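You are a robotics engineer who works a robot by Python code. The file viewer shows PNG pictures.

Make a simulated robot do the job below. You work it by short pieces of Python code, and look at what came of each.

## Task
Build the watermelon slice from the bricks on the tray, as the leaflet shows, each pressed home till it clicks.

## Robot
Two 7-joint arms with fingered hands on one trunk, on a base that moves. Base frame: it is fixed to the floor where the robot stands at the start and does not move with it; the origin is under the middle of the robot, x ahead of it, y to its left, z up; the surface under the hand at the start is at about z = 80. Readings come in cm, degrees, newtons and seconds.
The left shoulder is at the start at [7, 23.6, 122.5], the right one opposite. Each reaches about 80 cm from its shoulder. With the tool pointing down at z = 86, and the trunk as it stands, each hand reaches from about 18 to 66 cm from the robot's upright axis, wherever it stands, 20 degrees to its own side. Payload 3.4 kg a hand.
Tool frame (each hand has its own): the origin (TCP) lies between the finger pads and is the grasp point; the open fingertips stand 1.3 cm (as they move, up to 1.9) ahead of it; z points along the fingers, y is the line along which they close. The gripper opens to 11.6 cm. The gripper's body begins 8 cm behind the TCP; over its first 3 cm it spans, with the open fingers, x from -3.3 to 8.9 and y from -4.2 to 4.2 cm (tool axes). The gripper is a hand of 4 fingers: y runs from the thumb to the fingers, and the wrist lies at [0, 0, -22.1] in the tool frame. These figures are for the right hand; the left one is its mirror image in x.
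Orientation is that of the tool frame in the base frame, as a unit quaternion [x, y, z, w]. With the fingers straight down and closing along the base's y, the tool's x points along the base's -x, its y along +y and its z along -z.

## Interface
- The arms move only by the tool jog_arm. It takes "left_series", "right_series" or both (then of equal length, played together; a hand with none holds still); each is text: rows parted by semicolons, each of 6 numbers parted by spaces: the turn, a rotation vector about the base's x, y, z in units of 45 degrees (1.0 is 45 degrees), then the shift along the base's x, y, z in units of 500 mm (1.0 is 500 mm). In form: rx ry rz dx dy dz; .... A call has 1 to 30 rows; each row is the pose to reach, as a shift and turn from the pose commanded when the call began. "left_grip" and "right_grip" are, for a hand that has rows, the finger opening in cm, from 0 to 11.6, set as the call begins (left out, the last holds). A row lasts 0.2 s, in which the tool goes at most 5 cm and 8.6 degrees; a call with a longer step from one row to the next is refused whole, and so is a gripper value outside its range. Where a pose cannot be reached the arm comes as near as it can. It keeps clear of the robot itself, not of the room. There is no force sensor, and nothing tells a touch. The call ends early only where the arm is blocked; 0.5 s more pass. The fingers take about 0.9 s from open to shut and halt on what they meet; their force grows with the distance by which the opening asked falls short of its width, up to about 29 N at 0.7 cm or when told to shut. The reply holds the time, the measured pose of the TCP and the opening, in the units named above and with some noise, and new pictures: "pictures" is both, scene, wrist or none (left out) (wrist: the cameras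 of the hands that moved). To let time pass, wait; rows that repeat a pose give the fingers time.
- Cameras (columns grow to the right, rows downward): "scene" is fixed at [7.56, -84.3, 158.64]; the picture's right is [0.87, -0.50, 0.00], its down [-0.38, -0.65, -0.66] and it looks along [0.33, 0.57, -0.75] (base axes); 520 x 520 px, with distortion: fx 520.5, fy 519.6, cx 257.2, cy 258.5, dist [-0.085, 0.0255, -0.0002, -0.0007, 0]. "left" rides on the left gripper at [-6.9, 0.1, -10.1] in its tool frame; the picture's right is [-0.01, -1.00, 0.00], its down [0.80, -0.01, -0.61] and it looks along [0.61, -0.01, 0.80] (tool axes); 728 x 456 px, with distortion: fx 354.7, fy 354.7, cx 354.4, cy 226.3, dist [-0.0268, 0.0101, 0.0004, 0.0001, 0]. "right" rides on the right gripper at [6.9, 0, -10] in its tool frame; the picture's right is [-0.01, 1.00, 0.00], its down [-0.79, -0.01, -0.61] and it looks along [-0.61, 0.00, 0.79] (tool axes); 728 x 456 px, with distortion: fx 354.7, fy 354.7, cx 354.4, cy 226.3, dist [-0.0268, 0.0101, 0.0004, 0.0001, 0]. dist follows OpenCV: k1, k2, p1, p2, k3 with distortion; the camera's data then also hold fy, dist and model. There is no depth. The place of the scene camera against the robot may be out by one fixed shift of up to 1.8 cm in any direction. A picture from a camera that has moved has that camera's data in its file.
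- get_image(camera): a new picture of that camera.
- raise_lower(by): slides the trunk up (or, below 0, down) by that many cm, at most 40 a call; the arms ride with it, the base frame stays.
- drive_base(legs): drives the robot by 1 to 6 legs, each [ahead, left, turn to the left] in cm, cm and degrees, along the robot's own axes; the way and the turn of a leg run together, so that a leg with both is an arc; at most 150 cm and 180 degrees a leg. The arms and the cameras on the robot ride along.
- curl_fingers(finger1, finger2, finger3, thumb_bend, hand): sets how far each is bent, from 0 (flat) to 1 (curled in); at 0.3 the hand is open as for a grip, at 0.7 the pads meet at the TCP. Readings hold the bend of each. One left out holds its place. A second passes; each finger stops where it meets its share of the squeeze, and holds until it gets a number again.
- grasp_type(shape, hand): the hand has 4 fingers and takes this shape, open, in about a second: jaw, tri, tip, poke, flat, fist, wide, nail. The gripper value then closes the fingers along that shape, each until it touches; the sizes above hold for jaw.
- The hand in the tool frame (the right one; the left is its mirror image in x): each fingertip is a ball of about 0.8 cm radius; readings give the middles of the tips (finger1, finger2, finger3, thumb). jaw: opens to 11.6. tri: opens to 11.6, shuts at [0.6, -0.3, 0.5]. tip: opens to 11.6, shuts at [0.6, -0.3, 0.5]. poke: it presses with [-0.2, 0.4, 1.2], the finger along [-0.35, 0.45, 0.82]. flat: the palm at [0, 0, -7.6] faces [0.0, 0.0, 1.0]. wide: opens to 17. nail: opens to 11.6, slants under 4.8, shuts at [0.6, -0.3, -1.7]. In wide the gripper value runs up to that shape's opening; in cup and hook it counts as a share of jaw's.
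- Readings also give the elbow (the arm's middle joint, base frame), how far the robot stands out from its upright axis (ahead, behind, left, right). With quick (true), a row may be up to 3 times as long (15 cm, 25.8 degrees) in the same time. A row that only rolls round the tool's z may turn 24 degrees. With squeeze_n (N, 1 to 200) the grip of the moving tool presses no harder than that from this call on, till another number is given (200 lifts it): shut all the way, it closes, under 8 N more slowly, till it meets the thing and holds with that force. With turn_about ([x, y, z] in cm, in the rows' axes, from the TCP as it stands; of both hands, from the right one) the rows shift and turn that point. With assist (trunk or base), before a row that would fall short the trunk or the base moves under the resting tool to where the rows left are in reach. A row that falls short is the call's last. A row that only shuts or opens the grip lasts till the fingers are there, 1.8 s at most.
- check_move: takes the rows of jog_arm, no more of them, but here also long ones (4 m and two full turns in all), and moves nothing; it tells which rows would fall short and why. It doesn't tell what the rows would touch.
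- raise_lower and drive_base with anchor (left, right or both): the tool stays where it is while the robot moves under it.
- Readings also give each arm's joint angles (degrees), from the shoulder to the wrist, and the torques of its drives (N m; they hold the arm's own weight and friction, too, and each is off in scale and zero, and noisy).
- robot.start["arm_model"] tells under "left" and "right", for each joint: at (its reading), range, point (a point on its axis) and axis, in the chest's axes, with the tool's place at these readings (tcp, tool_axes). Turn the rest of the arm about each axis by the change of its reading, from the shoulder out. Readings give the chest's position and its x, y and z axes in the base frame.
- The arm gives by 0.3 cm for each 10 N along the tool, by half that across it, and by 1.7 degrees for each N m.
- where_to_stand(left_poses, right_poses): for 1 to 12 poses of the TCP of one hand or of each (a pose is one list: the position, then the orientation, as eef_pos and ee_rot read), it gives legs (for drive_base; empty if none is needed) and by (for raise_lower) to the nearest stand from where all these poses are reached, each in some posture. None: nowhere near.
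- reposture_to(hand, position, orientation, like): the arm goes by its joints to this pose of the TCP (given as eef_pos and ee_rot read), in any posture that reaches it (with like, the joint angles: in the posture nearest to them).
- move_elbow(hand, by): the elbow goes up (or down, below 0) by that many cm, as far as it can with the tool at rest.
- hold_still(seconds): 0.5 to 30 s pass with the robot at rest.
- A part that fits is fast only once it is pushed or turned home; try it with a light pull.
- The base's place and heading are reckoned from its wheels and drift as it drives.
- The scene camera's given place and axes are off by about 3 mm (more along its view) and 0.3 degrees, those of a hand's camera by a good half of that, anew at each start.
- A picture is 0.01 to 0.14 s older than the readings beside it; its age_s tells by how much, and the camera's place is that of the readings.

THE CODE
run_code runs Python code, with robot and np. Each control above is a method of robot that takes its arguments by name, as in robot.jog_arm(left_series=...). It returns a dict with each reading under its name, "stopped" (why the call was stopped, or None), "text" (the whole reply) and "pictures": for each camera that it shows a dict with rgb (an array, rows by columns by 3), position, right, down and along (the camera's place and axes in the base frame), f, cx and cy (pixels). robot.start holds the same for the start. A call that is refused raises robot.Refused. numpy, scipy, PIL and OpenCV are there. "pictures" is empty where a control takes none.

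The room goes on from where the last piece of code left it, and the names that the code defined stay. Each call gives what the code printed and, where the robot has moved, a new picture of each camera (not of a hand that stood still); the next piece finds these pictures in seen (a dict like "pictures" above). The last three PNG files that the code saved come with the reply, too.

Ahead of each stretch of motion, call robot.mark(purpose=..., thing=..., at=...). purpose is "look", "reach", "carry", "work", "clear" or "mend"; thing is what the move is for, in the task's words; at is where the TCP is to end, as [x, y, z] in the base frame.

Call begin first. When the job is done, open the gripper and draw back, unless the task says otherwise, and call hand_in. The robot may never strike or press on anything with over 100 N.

Request:
begin()

```text
The code runs in /workdir/runs/start0.
time_s: 0.0
left_eef_pos: [53.37, 0.41, 104.8]
left_ee_rot: [0.0, 1.0, 0.001, -0.002]
left_gripper_width: 11.6
left_shape: jaw
left_bend: [0.3, 0.3, 0.3, 0.3]
left_fingertips: [[-1.92, 6.61, 0.58], [1.91, 6.59, 0.49], [1.87, -6.6, 0.56], [-1.9, -6.58, 0.53]]
left_joint angles: [89.7, 7.2, -80.3, 64.8, -94.5, 98.5, -32.8]
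left_joint torques: [12.55, 0.26, 6.1, -1.83, 0.16, 0.21, -0.12]
left_elbow: [34.67, 24.02, 122.85]
right_eef_pos: [33.97, -33.36, 112.74]
right_ee_rot: [-0.001, 1.0, 0.0, -0.001]
right_gripper_width: 11.61
right_shape: jaw
right_bend: [0.3, 0.3, 0.3, 0.3]
right_fingertips: [[1.92, 6.61, 0.54], [-1.93, 6.57, 0.52], [-1.9, -6.65, 0.53], [1.91, -6.59, 0.53]]
right_joint angles: [53.7, 82.2, -25.9, 127.2, -76.1, 115.0, 135.4]
right_joint torques: [5.71, 4.49, 5.09, -0.63, -0.02, 0.06, 0.04]
right_elbow: [12.15, -50.48, 121.71]
trunk travel left (down, up): [-73.1, 20.9]
robot x, y, heading: [0.1, 0.0, 0.1]
stands out: [63.0, 26.3, 31.0, 57.7]
chest position: [0.33, -0.11, 122.42]
chest axes: [[1.0, 0.0, -0.0026], [0.0, 1.0, 0.0014], [0.0026, -0.0014, 1.0]]
at 0 s; pictures: scene, right, left
```

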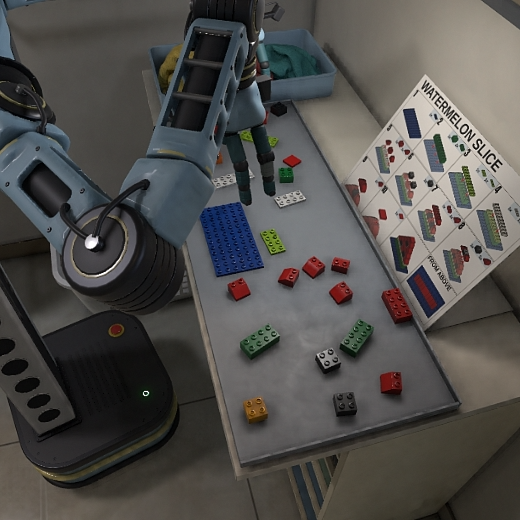

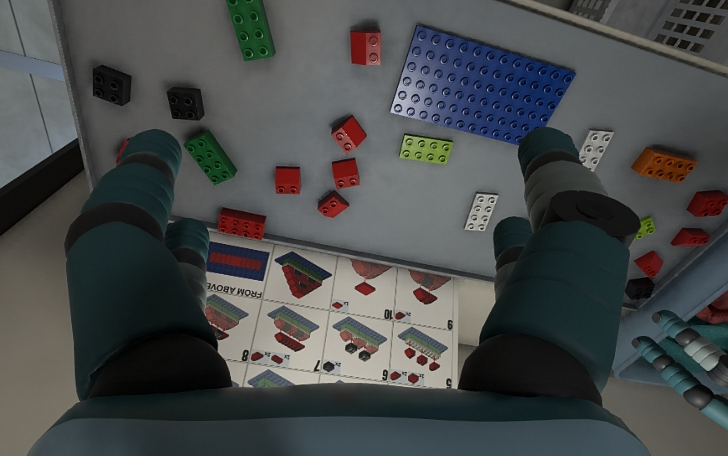

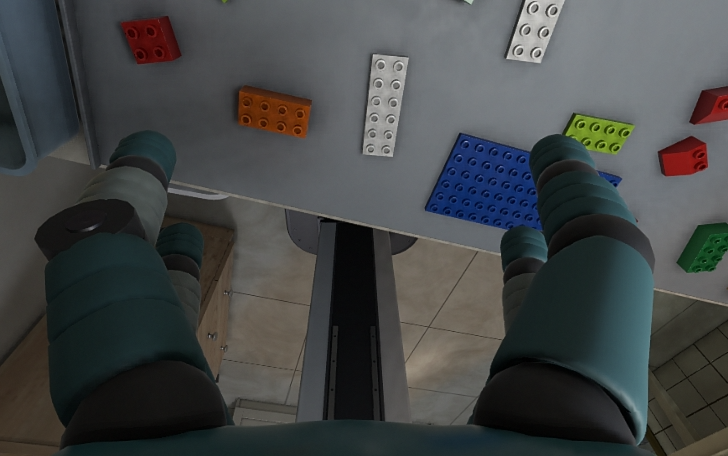

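```python
import cv2, numpy as np
from PIL import Image
print(robot.start.keys())
P=robot.start['pictures']
for k,v in P.items():
    print(k,{a:(b if a!='rgb' else b.shape) for a,b in v.items()})
def save(img,name,s=1,box=None):
    if box is not None:
        x0,y0,x1,y1=box; img=img[y0:y1,x0:x1]
    if s!=1: img=cv2.resize(img,None,fx=s,fy=s,interpolation=cv2.INTER_CUBIC)
    Image.fromarray(np.ascontiguousarray(img)).save(name)
save(P['scene']['rgb'],'a.png',5,(335,65,520,335))
save(P['right']['rgb'][::-1,::-1],'b.png',4,(255,60,540,235))
save(P['scene']['rgb'],'c.png',3,(140,80,480,480))
print(robot.start['arm_model'])
```

```text
dict_keys(['stopped', 'text', 'time_s', 'left_eef_pos', 'left_ee_rot', 'left_gripper_width', 'left_shape', 'left_bend', 'left_fingertips', 'left_joint angles', 'left_joint torques', 'left_elbow', 'right_eef_pos', 'right_ee_rot', 'right_gripper_width', 'right_shape', 'right_bend', 'right_fingertips', 'right_joint angles', 'right_joint torques', 'right_elbow', 'trunk travel left (down, up)', 'robot x, y, heading', 'stands out', 'chest position', 'chest axes', 'pictures', 'arm_model'])
scene {'position': array([  7.56, -84.3 , 158.64]), 'right': array([ 0.8674, -0.4977,  0.    ]), 'down': array([-0.3751, -0.6538, -0.6572]), 'along': array([ 0.3271,  0.57  , -0.7538]), 'f': 520.5, 'cx': 257.2, 'cy': 258.5, 'fy': 519.6, 'dist': array([-0.085 ,  0.0255, -0.0002, -0.0007,  0.    ]), 'model': 'radial', 'age_s': 0.05, 'rgb': (520, 520, 3)}
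right {'position': array([ 27.01, -33.21, 122.86]), 'right': array([8.5e-03, 1.0e+00, 6.0e-04]), 'down': array([ 0.796 , -0.0072,  0.6052]), 'along': array([ 0.6052, -0.0046, -0.796 ]), 'f': 354.7, 'cx': 354.4, 'cy': 226.3, 'fy': 354.7, 'dist': array([-0.0268,  0.0101,  0.0004,  0.0001,  0.    ]), 'model': 'radial', 'age_s': 0.034, 'rgb': (456, 728, 3)}
left {'position': array([ 60.02,   0.53, 114.97]), 'right': array([ 8.8e-03, -1.0e+00, -1.0e-04]), 'down': array([-0.7943, -0.0071,  0.6075]), 'along': array([-0.6074, -0.0052, -0.7944]), 'f': 354.7, 'cx': 354.4, 'cy': 226.3, 'fy': 354.7, 'dist': array([-0.0268,  0.0101,  0.0004,  0.0001,  0.    ]), 'model': 'radial', 'age_s': 0.038, 'rgb': (456, 728, 3)}
{'left': {'at': [89.7, 7.15, -80.32, 64.76, -94.48, 98.51, -32.76], 'range': [[-66.0, 170.0], [-23.0, 147.0], [-147.0, 147.0], [2.0, 144.0], [-164.0, 164.0], [-115.0, 115.0], [-172.0, 172.0]], 'point': [[6.68, 17.09, 0.0], [6.68, 23.78, -0.01], [14.82, 24.8, -0.03], [34.17, 24.38, 0.4], [41.78, 17.83, 1.66], [52.81, 0.67, 4.8], [52.84, 0.66, -0.7]], 'axis': [[0.0, -1.0, 0.0014], [0.0026, 0.0014, 1.0], [-0.9922, -0.1245, 0.0027], [0.0184, -0.1682, -0.9856], [-0.5346, 0.8314, -0.1518], [0.8409, 0.5412, 0.0026], [-0.0043, 0.0019, 1.0]], 'slides': [False, False, False, False, False, False, False], 'tcp': [52.91, 0.63, -17.34], 'tool_axes': [[-1.0, 0.0, -0.0043], [0.0, 1.0, -0.0019], [0.0043, -0.0019, -1.0]]}, 'right': {'at': [53.74, 82.17, -25.85, 127.17, -76.06, 115.0, 135.43], 'range': [[-66.0, 170.0], [-23.0, 147.0], [-147.0, 147.0], [2.0, 144.0], [-164.0, 164.0], [-115.0, 115.0], [-172.0, 172.0]], 'point': [[6.68, -16.75, 0.05], [6.68, -23.44, 0.06], [7.58, -31.57, -0.59], [12.21, -50.36, -0.74], [20.14, -46.24, 4.01], [33.23, -32.9, 12.76], [33.26, -32.91, 7.26]], 'axis':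 [[0.0, -1.0, 0.0014], [-0.5894, -0.0011, -0.8079], [0.1101, -0.9908, -0.0789], [-0.4632, -0.1214, 0.8779], [0.6342, 0.6465, 0.424], [-0.7124, 0.7018, -0.0044], [0.0042, -0.002, -1.0]], 'slides': [False, False, False, False, False, False, False], 'tcp': [33.33, -32.95, -9.38], 'tool_axes': [[-1.0, 0.0, -0.0042], [0.0, 1.0, -0.002], [0.0042, -0.002, -1.0]]}}
at 0 s; pictures: a.png, b.png, c.png
```

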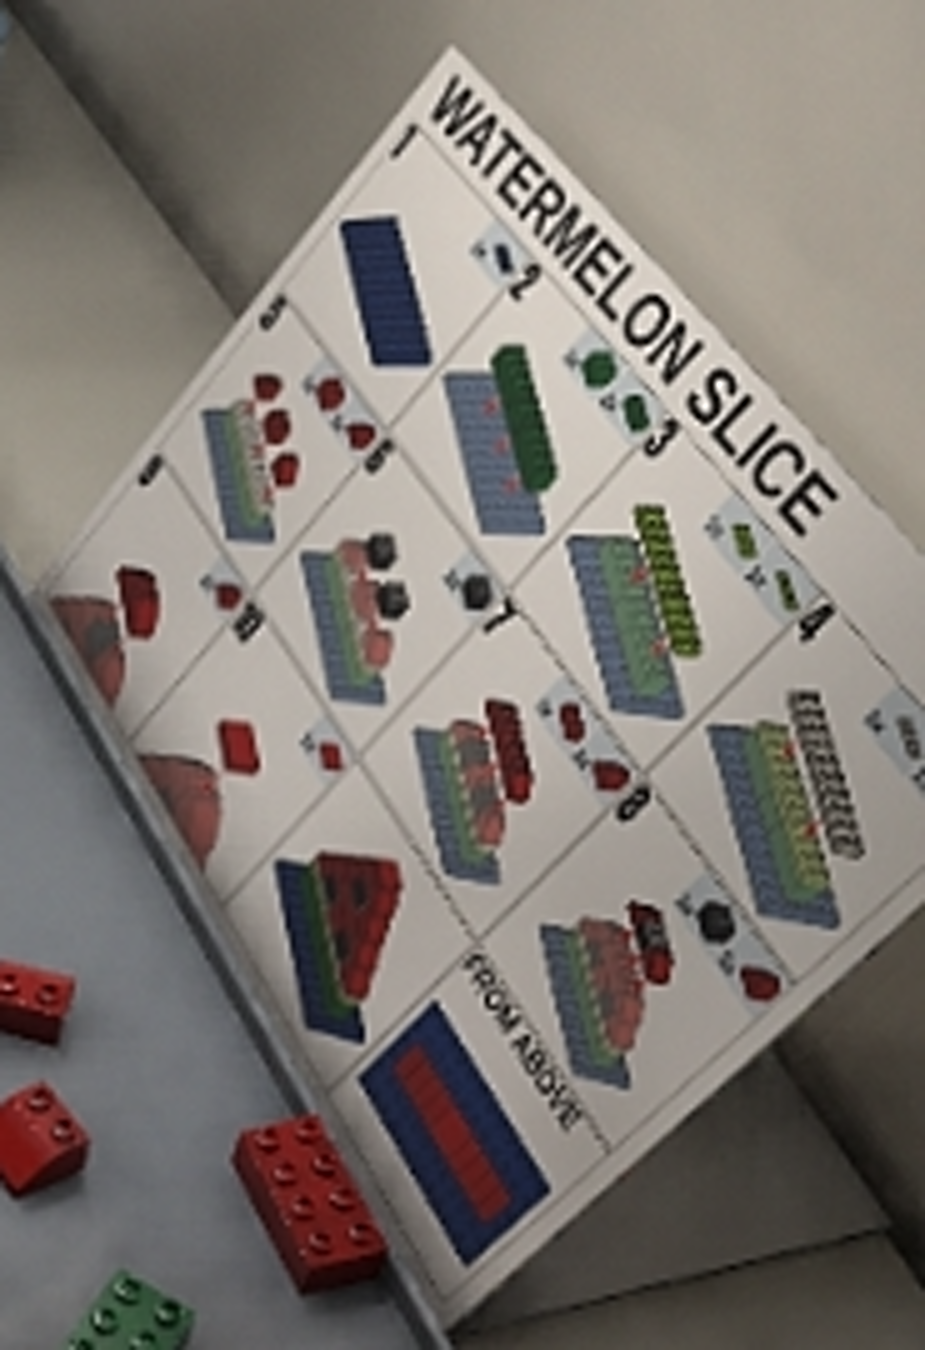

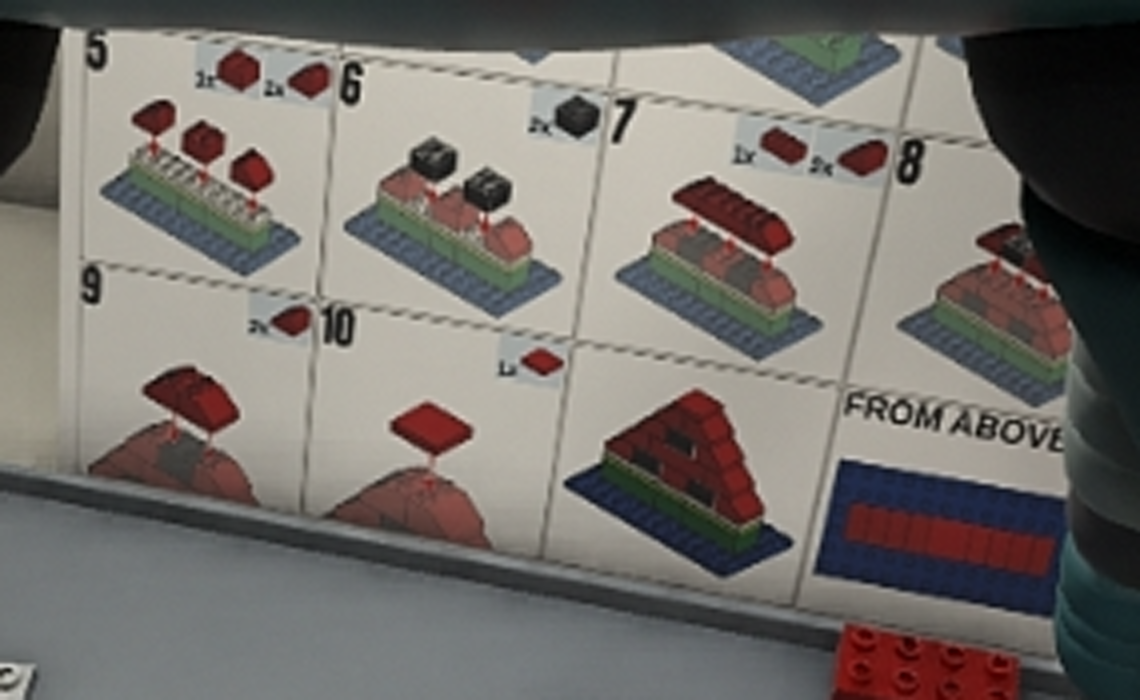

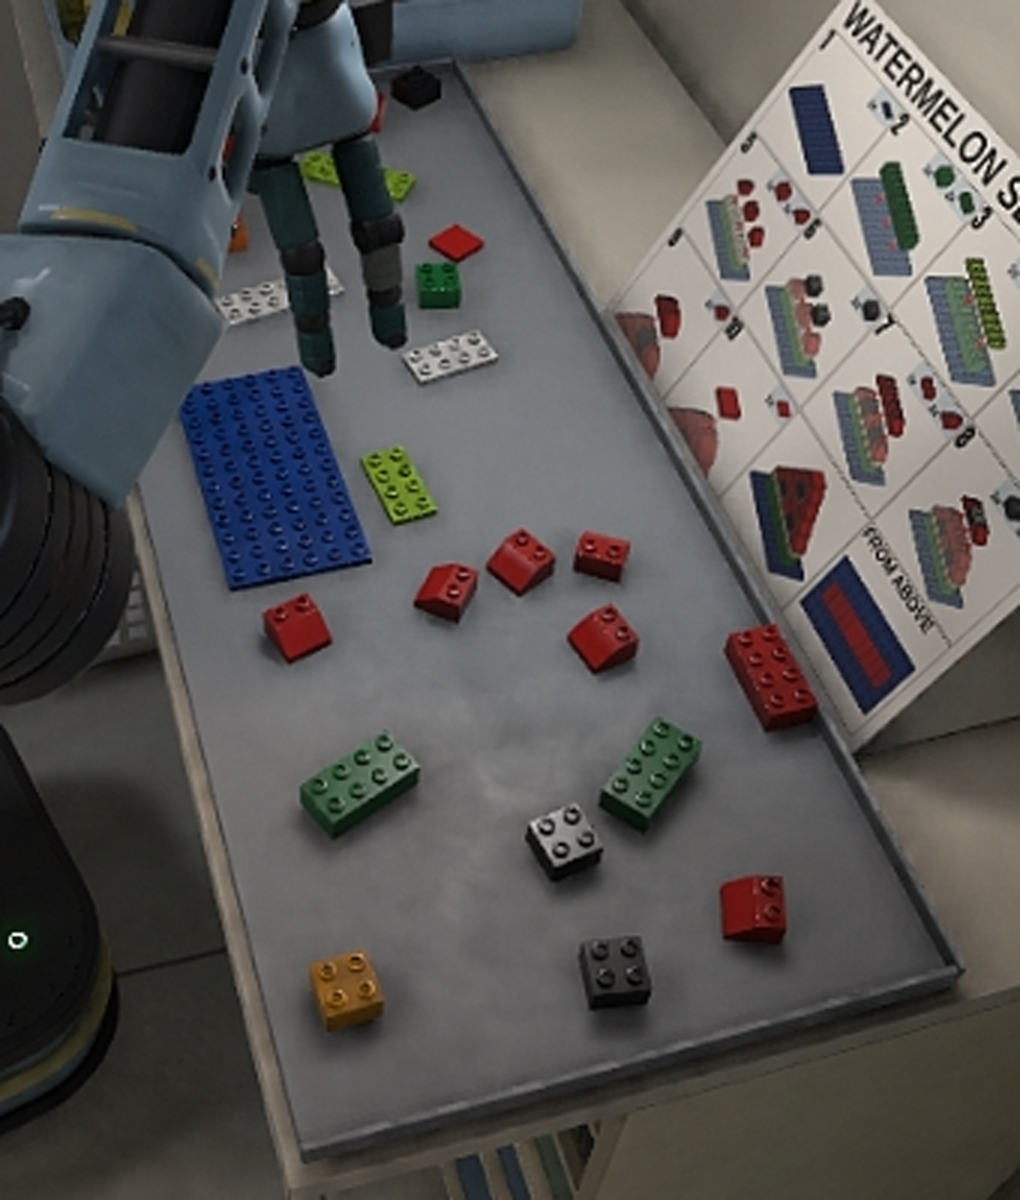

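```python
from scipy.spatial.transform import Rotation as Rot
def camR(c): return np.array([c['right'],c['down'],c['along']],float)
def camK(c): return np.array([[c['f'],0,c['cx']],[0,c.get('fy',c['f']),c['cy']],[0,0,1.]])
def proj(c,X):
    X=np.asarray(X,float); sh=X.shape[:-1]
    Y=(X.reshape(-1,3)-c['position'])@camR(c).T
    z=np.maximum(Y[:,2],1e-3)
    x=Y[:,0]/z;y=Y[:,1]/z; k1,k2,p1,p2,k3=c['dist']
    r2=np.minimum(x*x+y*y,4); d=1+k1*r2+k2*r2*r2+k3*r2**3
    xd=x*d+2*p1*x*y+p2*(r2+2*x*x); yd=y*d+p1*(r2+2*y*y)+2*p2*x*y
    return np.stack([c['f']*xd+c['cx'],c.get('fy',c['f'])*yd+c['cy']],-1).reshape(sh+(2,))
def ray(c,uv):
    uv=np.asarray(uv,float).reshape(-1,1,2)
    n=cv2.undistortPoints(uv,camK(c),np.array(c['dist'])).reshape(-1,2)
    d=np.c_[n,np.ones(len(n))]@camR(c)
    return d/np.linalg.norm(d,axis=1)[:,None]
def back(c,uv,z):
    d=ray(c,uv); t=(z-c['position'][2])/d[:,2]
    return (c['position']+d*t[:,None]).squeeze()
def tri(cs,uvs):
    A=np.zeros((3,3));b=np.zeros(3)
    for c,uv in zip(cs,uvs):
        d=ray(c,uv)[0];M=np.eye(3)-np.outer(d,d);A+=M;b+=M@c['position']
    X=np.linalg.solve(A,b)
    return X,[np.round(proj(c,X)-uv,1) for c,uv in zip(cs,uvs)]
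def ortho(c,z,xr,yr,s=10,grid=5):
    # picture: up = +x, left = +y
    xs=np.arange(xr[1],xr[0],-1/s); ys=np.arange(yr[1],yr[0],-1/s)
    X,Y=np.meshgrid(xs,ys,indexing='ij')
    uv=proj(c,np.stack([X,Y,np.full_like(X,z)],-1)).astype(np.float32)
    im=cv2.remap(c['rgb'],uv[...,0],uv[...,1],cv2.INTER_CUBIC)
    if grid:
        for x in np.arange(np.ceil(xr[0]/grid)*grid,xr[1],grid):
            r=int(round((xr[1]-x)*s)); cv2.line(im,(0,r),(8,r),(255,255,0),1); cv2.putText(im,'%g'%x,(10,r+4),0,0.4,(255,255,0),1)
        for y in np.arange(np.ceil(yr[0]/grid)*grid,yr[1],grid):
            r=int(round((yr[1]-y)*s)); cv2.line(im,(r,0),(r,8),(255,255,0),1); cv2.putText(im,'%g'%y,(r-10,20),0,0.4,(255,255,0),1)
    return im
def avg(cam,n=6):
    L=[]
    for i in range(n):
        r=robot.get_image(camera=cam); L.append(r['pictures'][cam])
    c=dict(L[0]); c['rgb']=np.mean([l['rgb'] for l in L],0).round().astype(np.uint8)
    for k in ['position','right','down','along']: c[k]=np.mean([l[k] for l in L],0)
    c['sd']=np.std([l['position'] for l in L],0)
    return c
S0=avg('scene');R0=avg('right');L0=avg('left')
for c in (S0,R0,L0): print(c['position'],c['sd'],c['along'])
r=robot.get_image(camera='scene'); print(r['text'])
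save(ortho(S0,80,(25,80),(-65,40),12),'a.png')
save(ortho(R0,80,(25,80),(-65,40),12),'b.png')
save(ortho(L0,80,(25,80),(-65,40),12),'c.png')
```

```text
[  7.56 -84.3  158.64] [0. 0. 0.] [ 0.3271  0.57   -0.7538]
[ 27.01 -33.21 122.86] [0. 0. 0.] [ 0.6052 -0.0046 -0.796 ]
[ 60.02   0.53 114.97] [0.00000000e+00 1.11022302e-16 1.42108547e-14] [-0.6074 -0.0052 -0.7944]
taken
at 0 s; pictures: a.png, b.png, c.png
```

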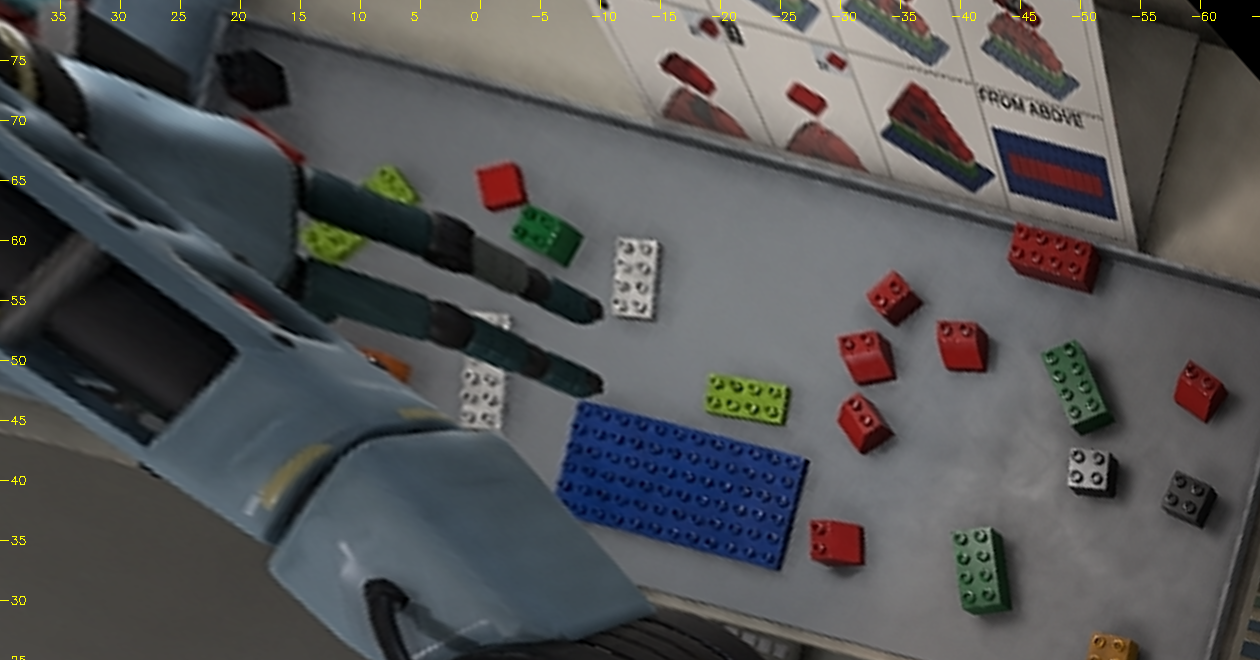

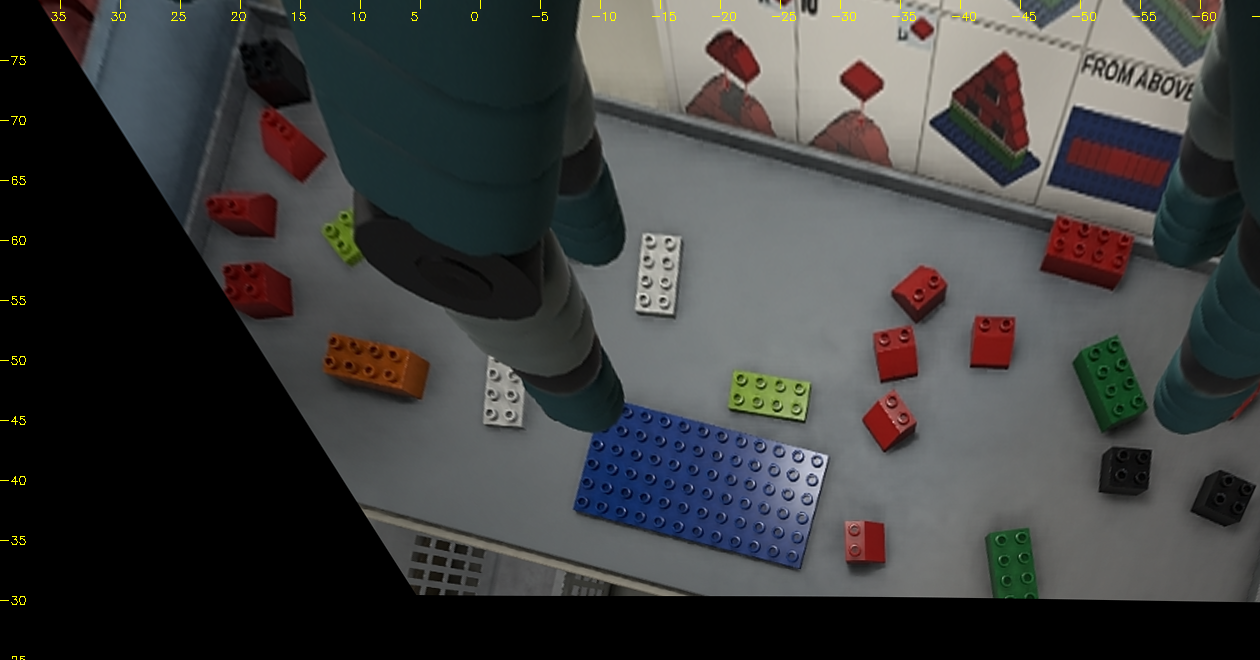

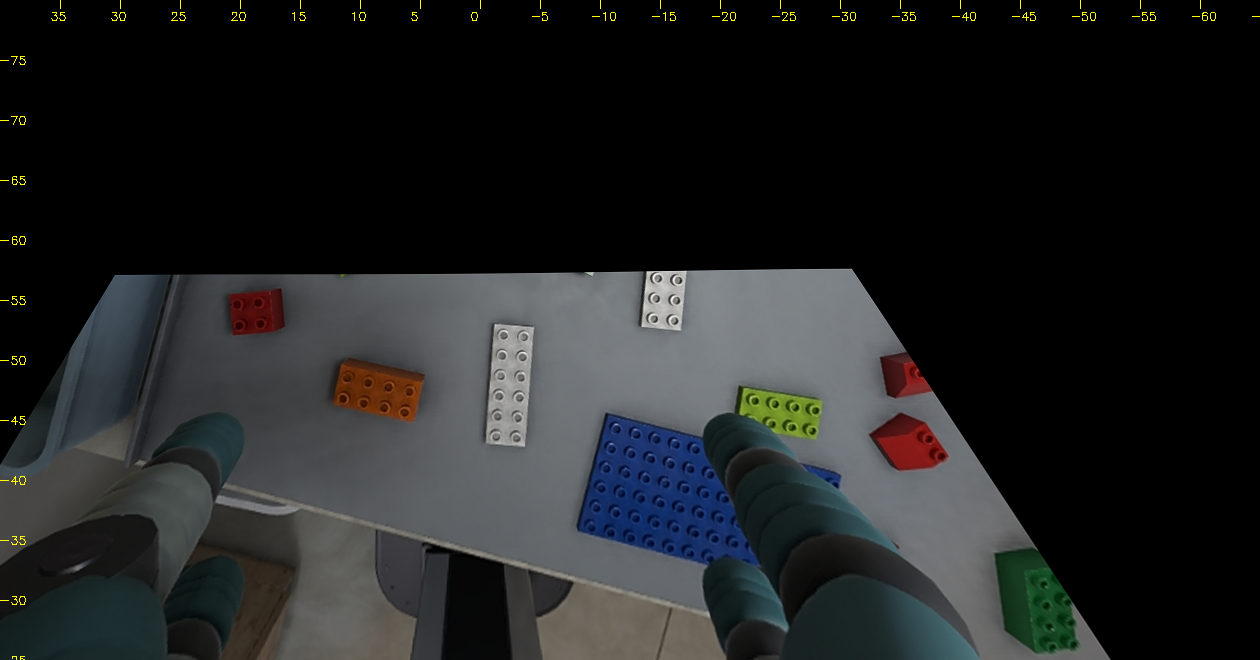

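```python
S0=avg('scene',16);R0=avg('right',16);L0=avg('left',16)
g=np.array([(0,0),(0,1),(0,2),(1,1),(2,1),(3,1),(4,1),(4,2),(3,2),(2,2),(1,2)],float)
p=np.array([(420,125),(288,300),(163,458),(392,440),(510,598),(645,775),(797,980),(612,1152),(477,948),(358,762),(255,600)],float)/5+[335,65]-0.4
def und(c,p): return cv2.undistortPoints(np.asarray(p,float).reshape(-1,1,2),camK(c),np.array(c['dist'])).reshape(-1,2)
def rect(c,g,p,ur,vr,s):
    H,_=cv2.findHomography(g,und(c,p))
    U,V=np.meshgrid(np.arange(ur[0],ur[1],1/s),np.arange(vr[0],vr[1],1/s))
    q=np.stack([U,V,np.ones_like(U)],-1)@H.T; q=q/q[...,2:]
    uv=proj(c,q@camR(c)+c['position']).astype(np.float32)
    return cv2.remap(c['rgb'],uv[...,0],uv[...,1],cv2.INTER_LANCZOS4)
save(rect(S0,g,p,(-.1,4.1),(-.3,3.1),340),'a.png')
save(rect(S0,g,p,(0.9,4.1),(-.05,1.05),480),'b.png')
save(R0['rgb'][::-1,::-1],'c.png',6,(268,60,530,225))
print(np.abs(S0['rgb'].astype(int)-P['scene']['rgb']).mean())
```

```text
0.605784023668639
at 0 s; pictures: a.png, b.png, c.png
```

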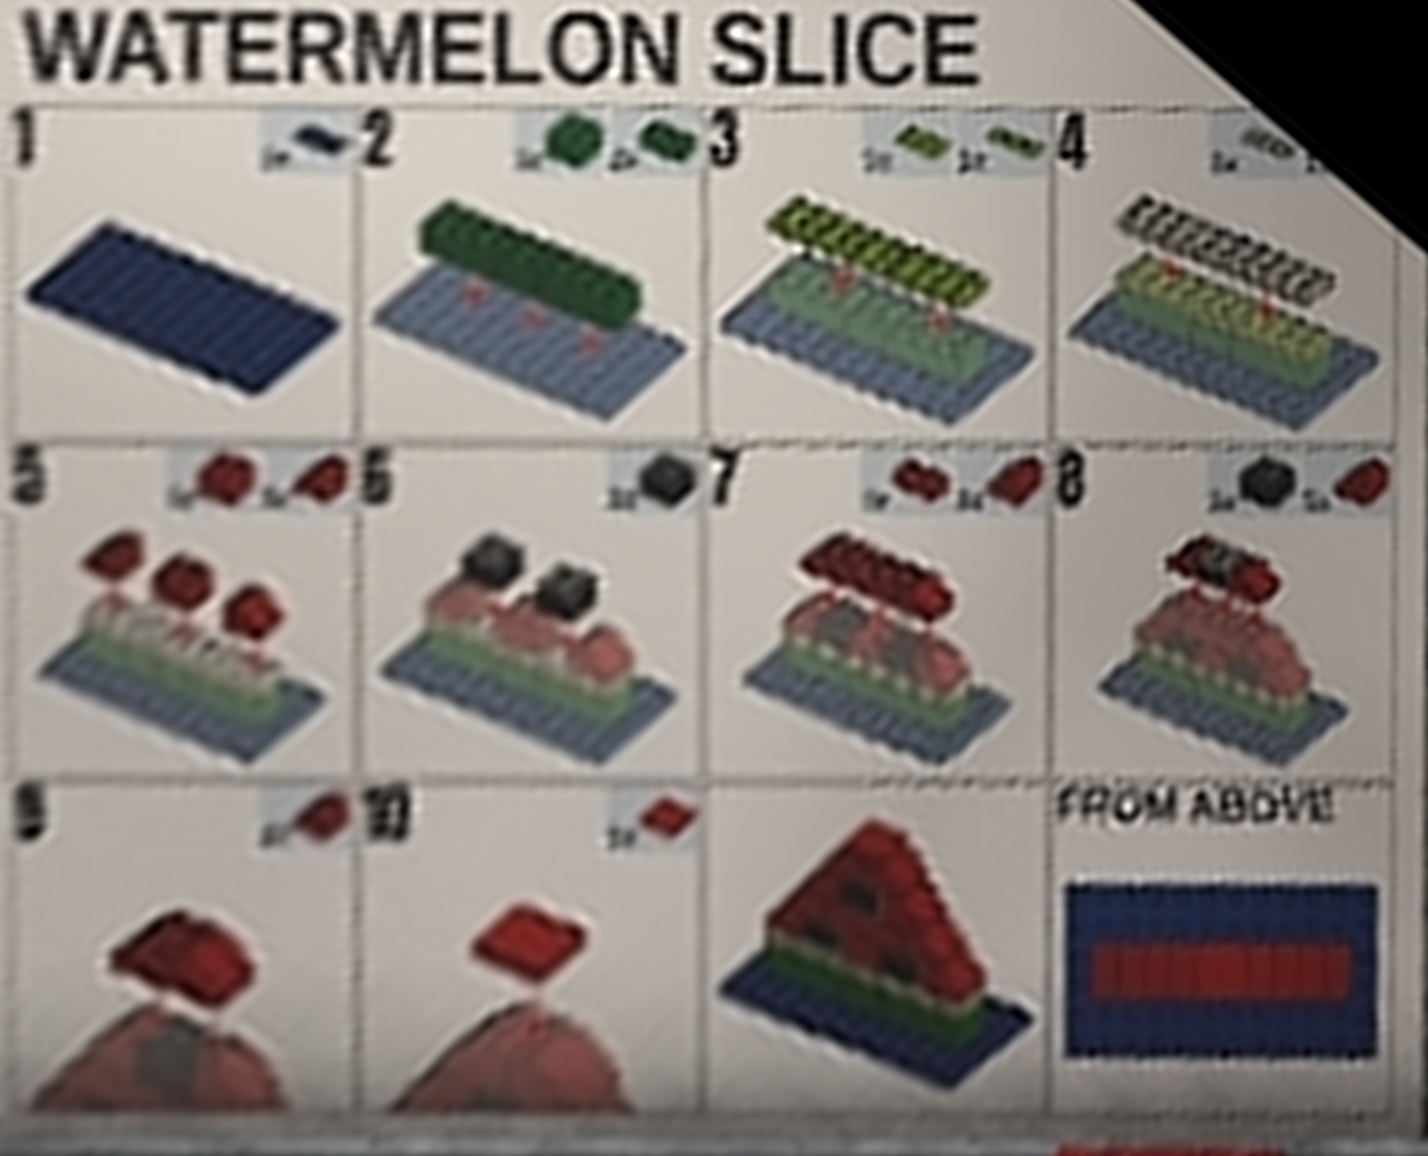

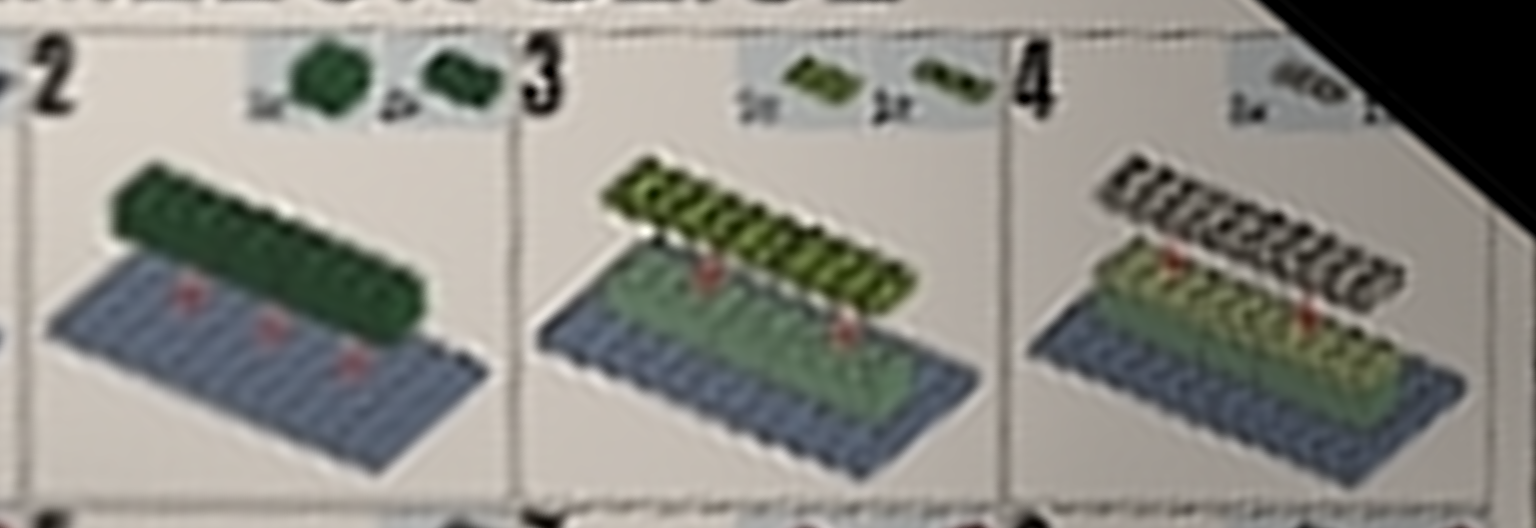

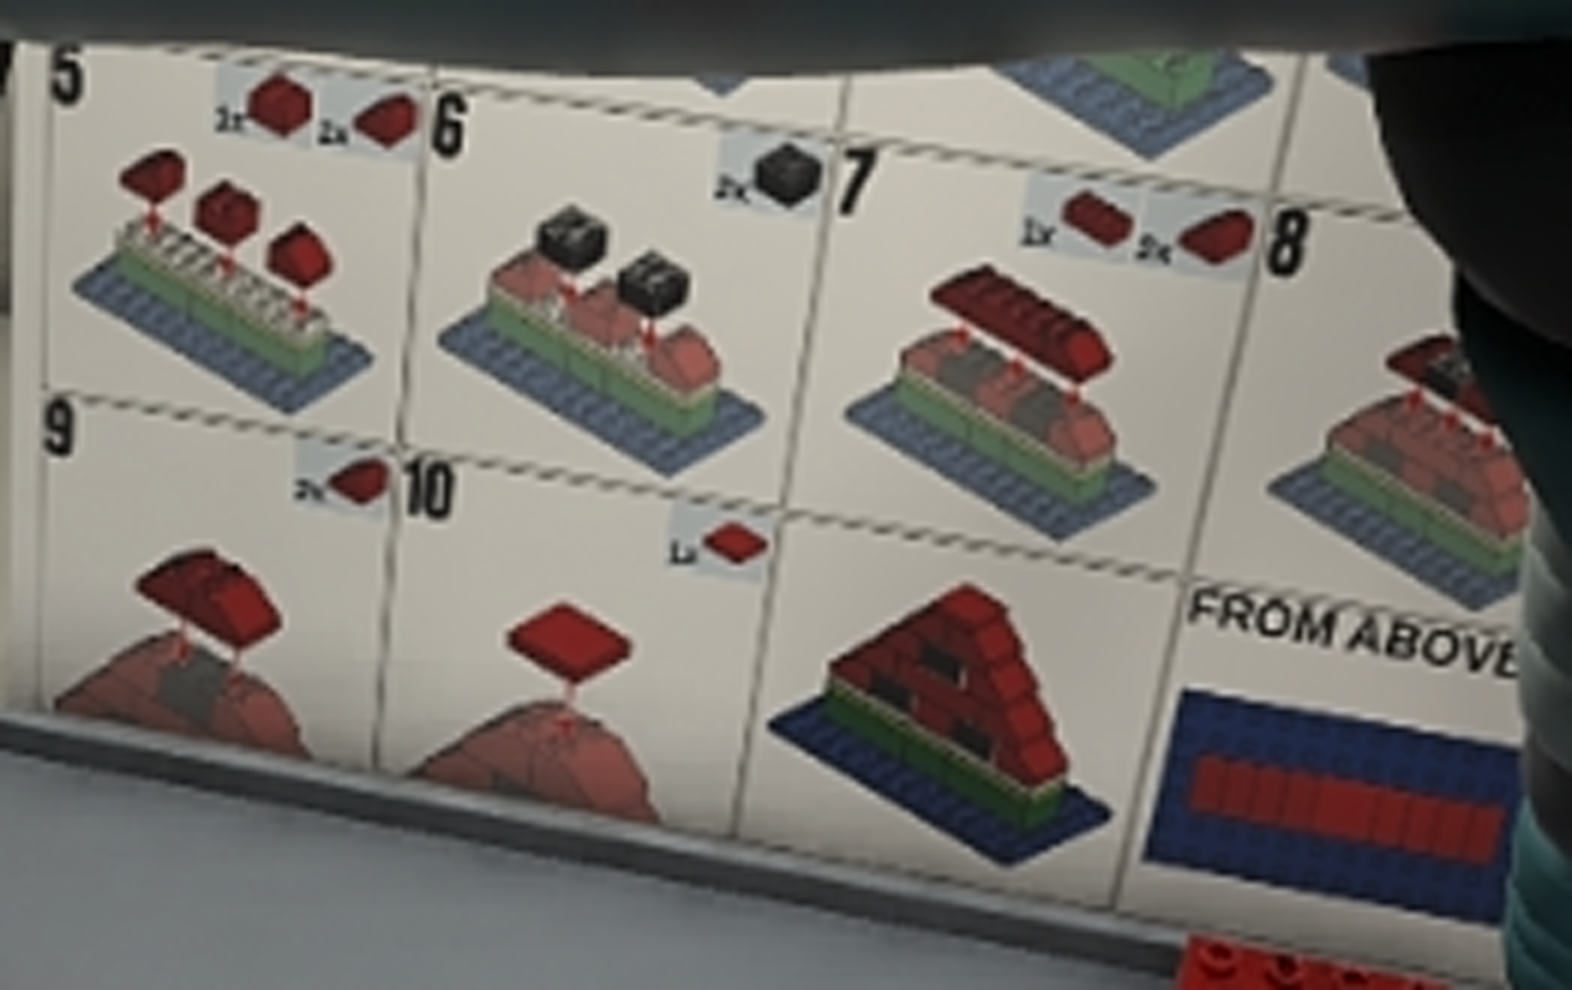

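```python
save(L0['rgb'],'a.png',4,(100,0,430,170))
save(L0['rgb'],'b.png',4,(410,0,728,290))
save(R0['rgb'],'c.png',4,(260,10,620,240))
```

```text
at 0 s; pictures: a.png, b.png, c.png
```

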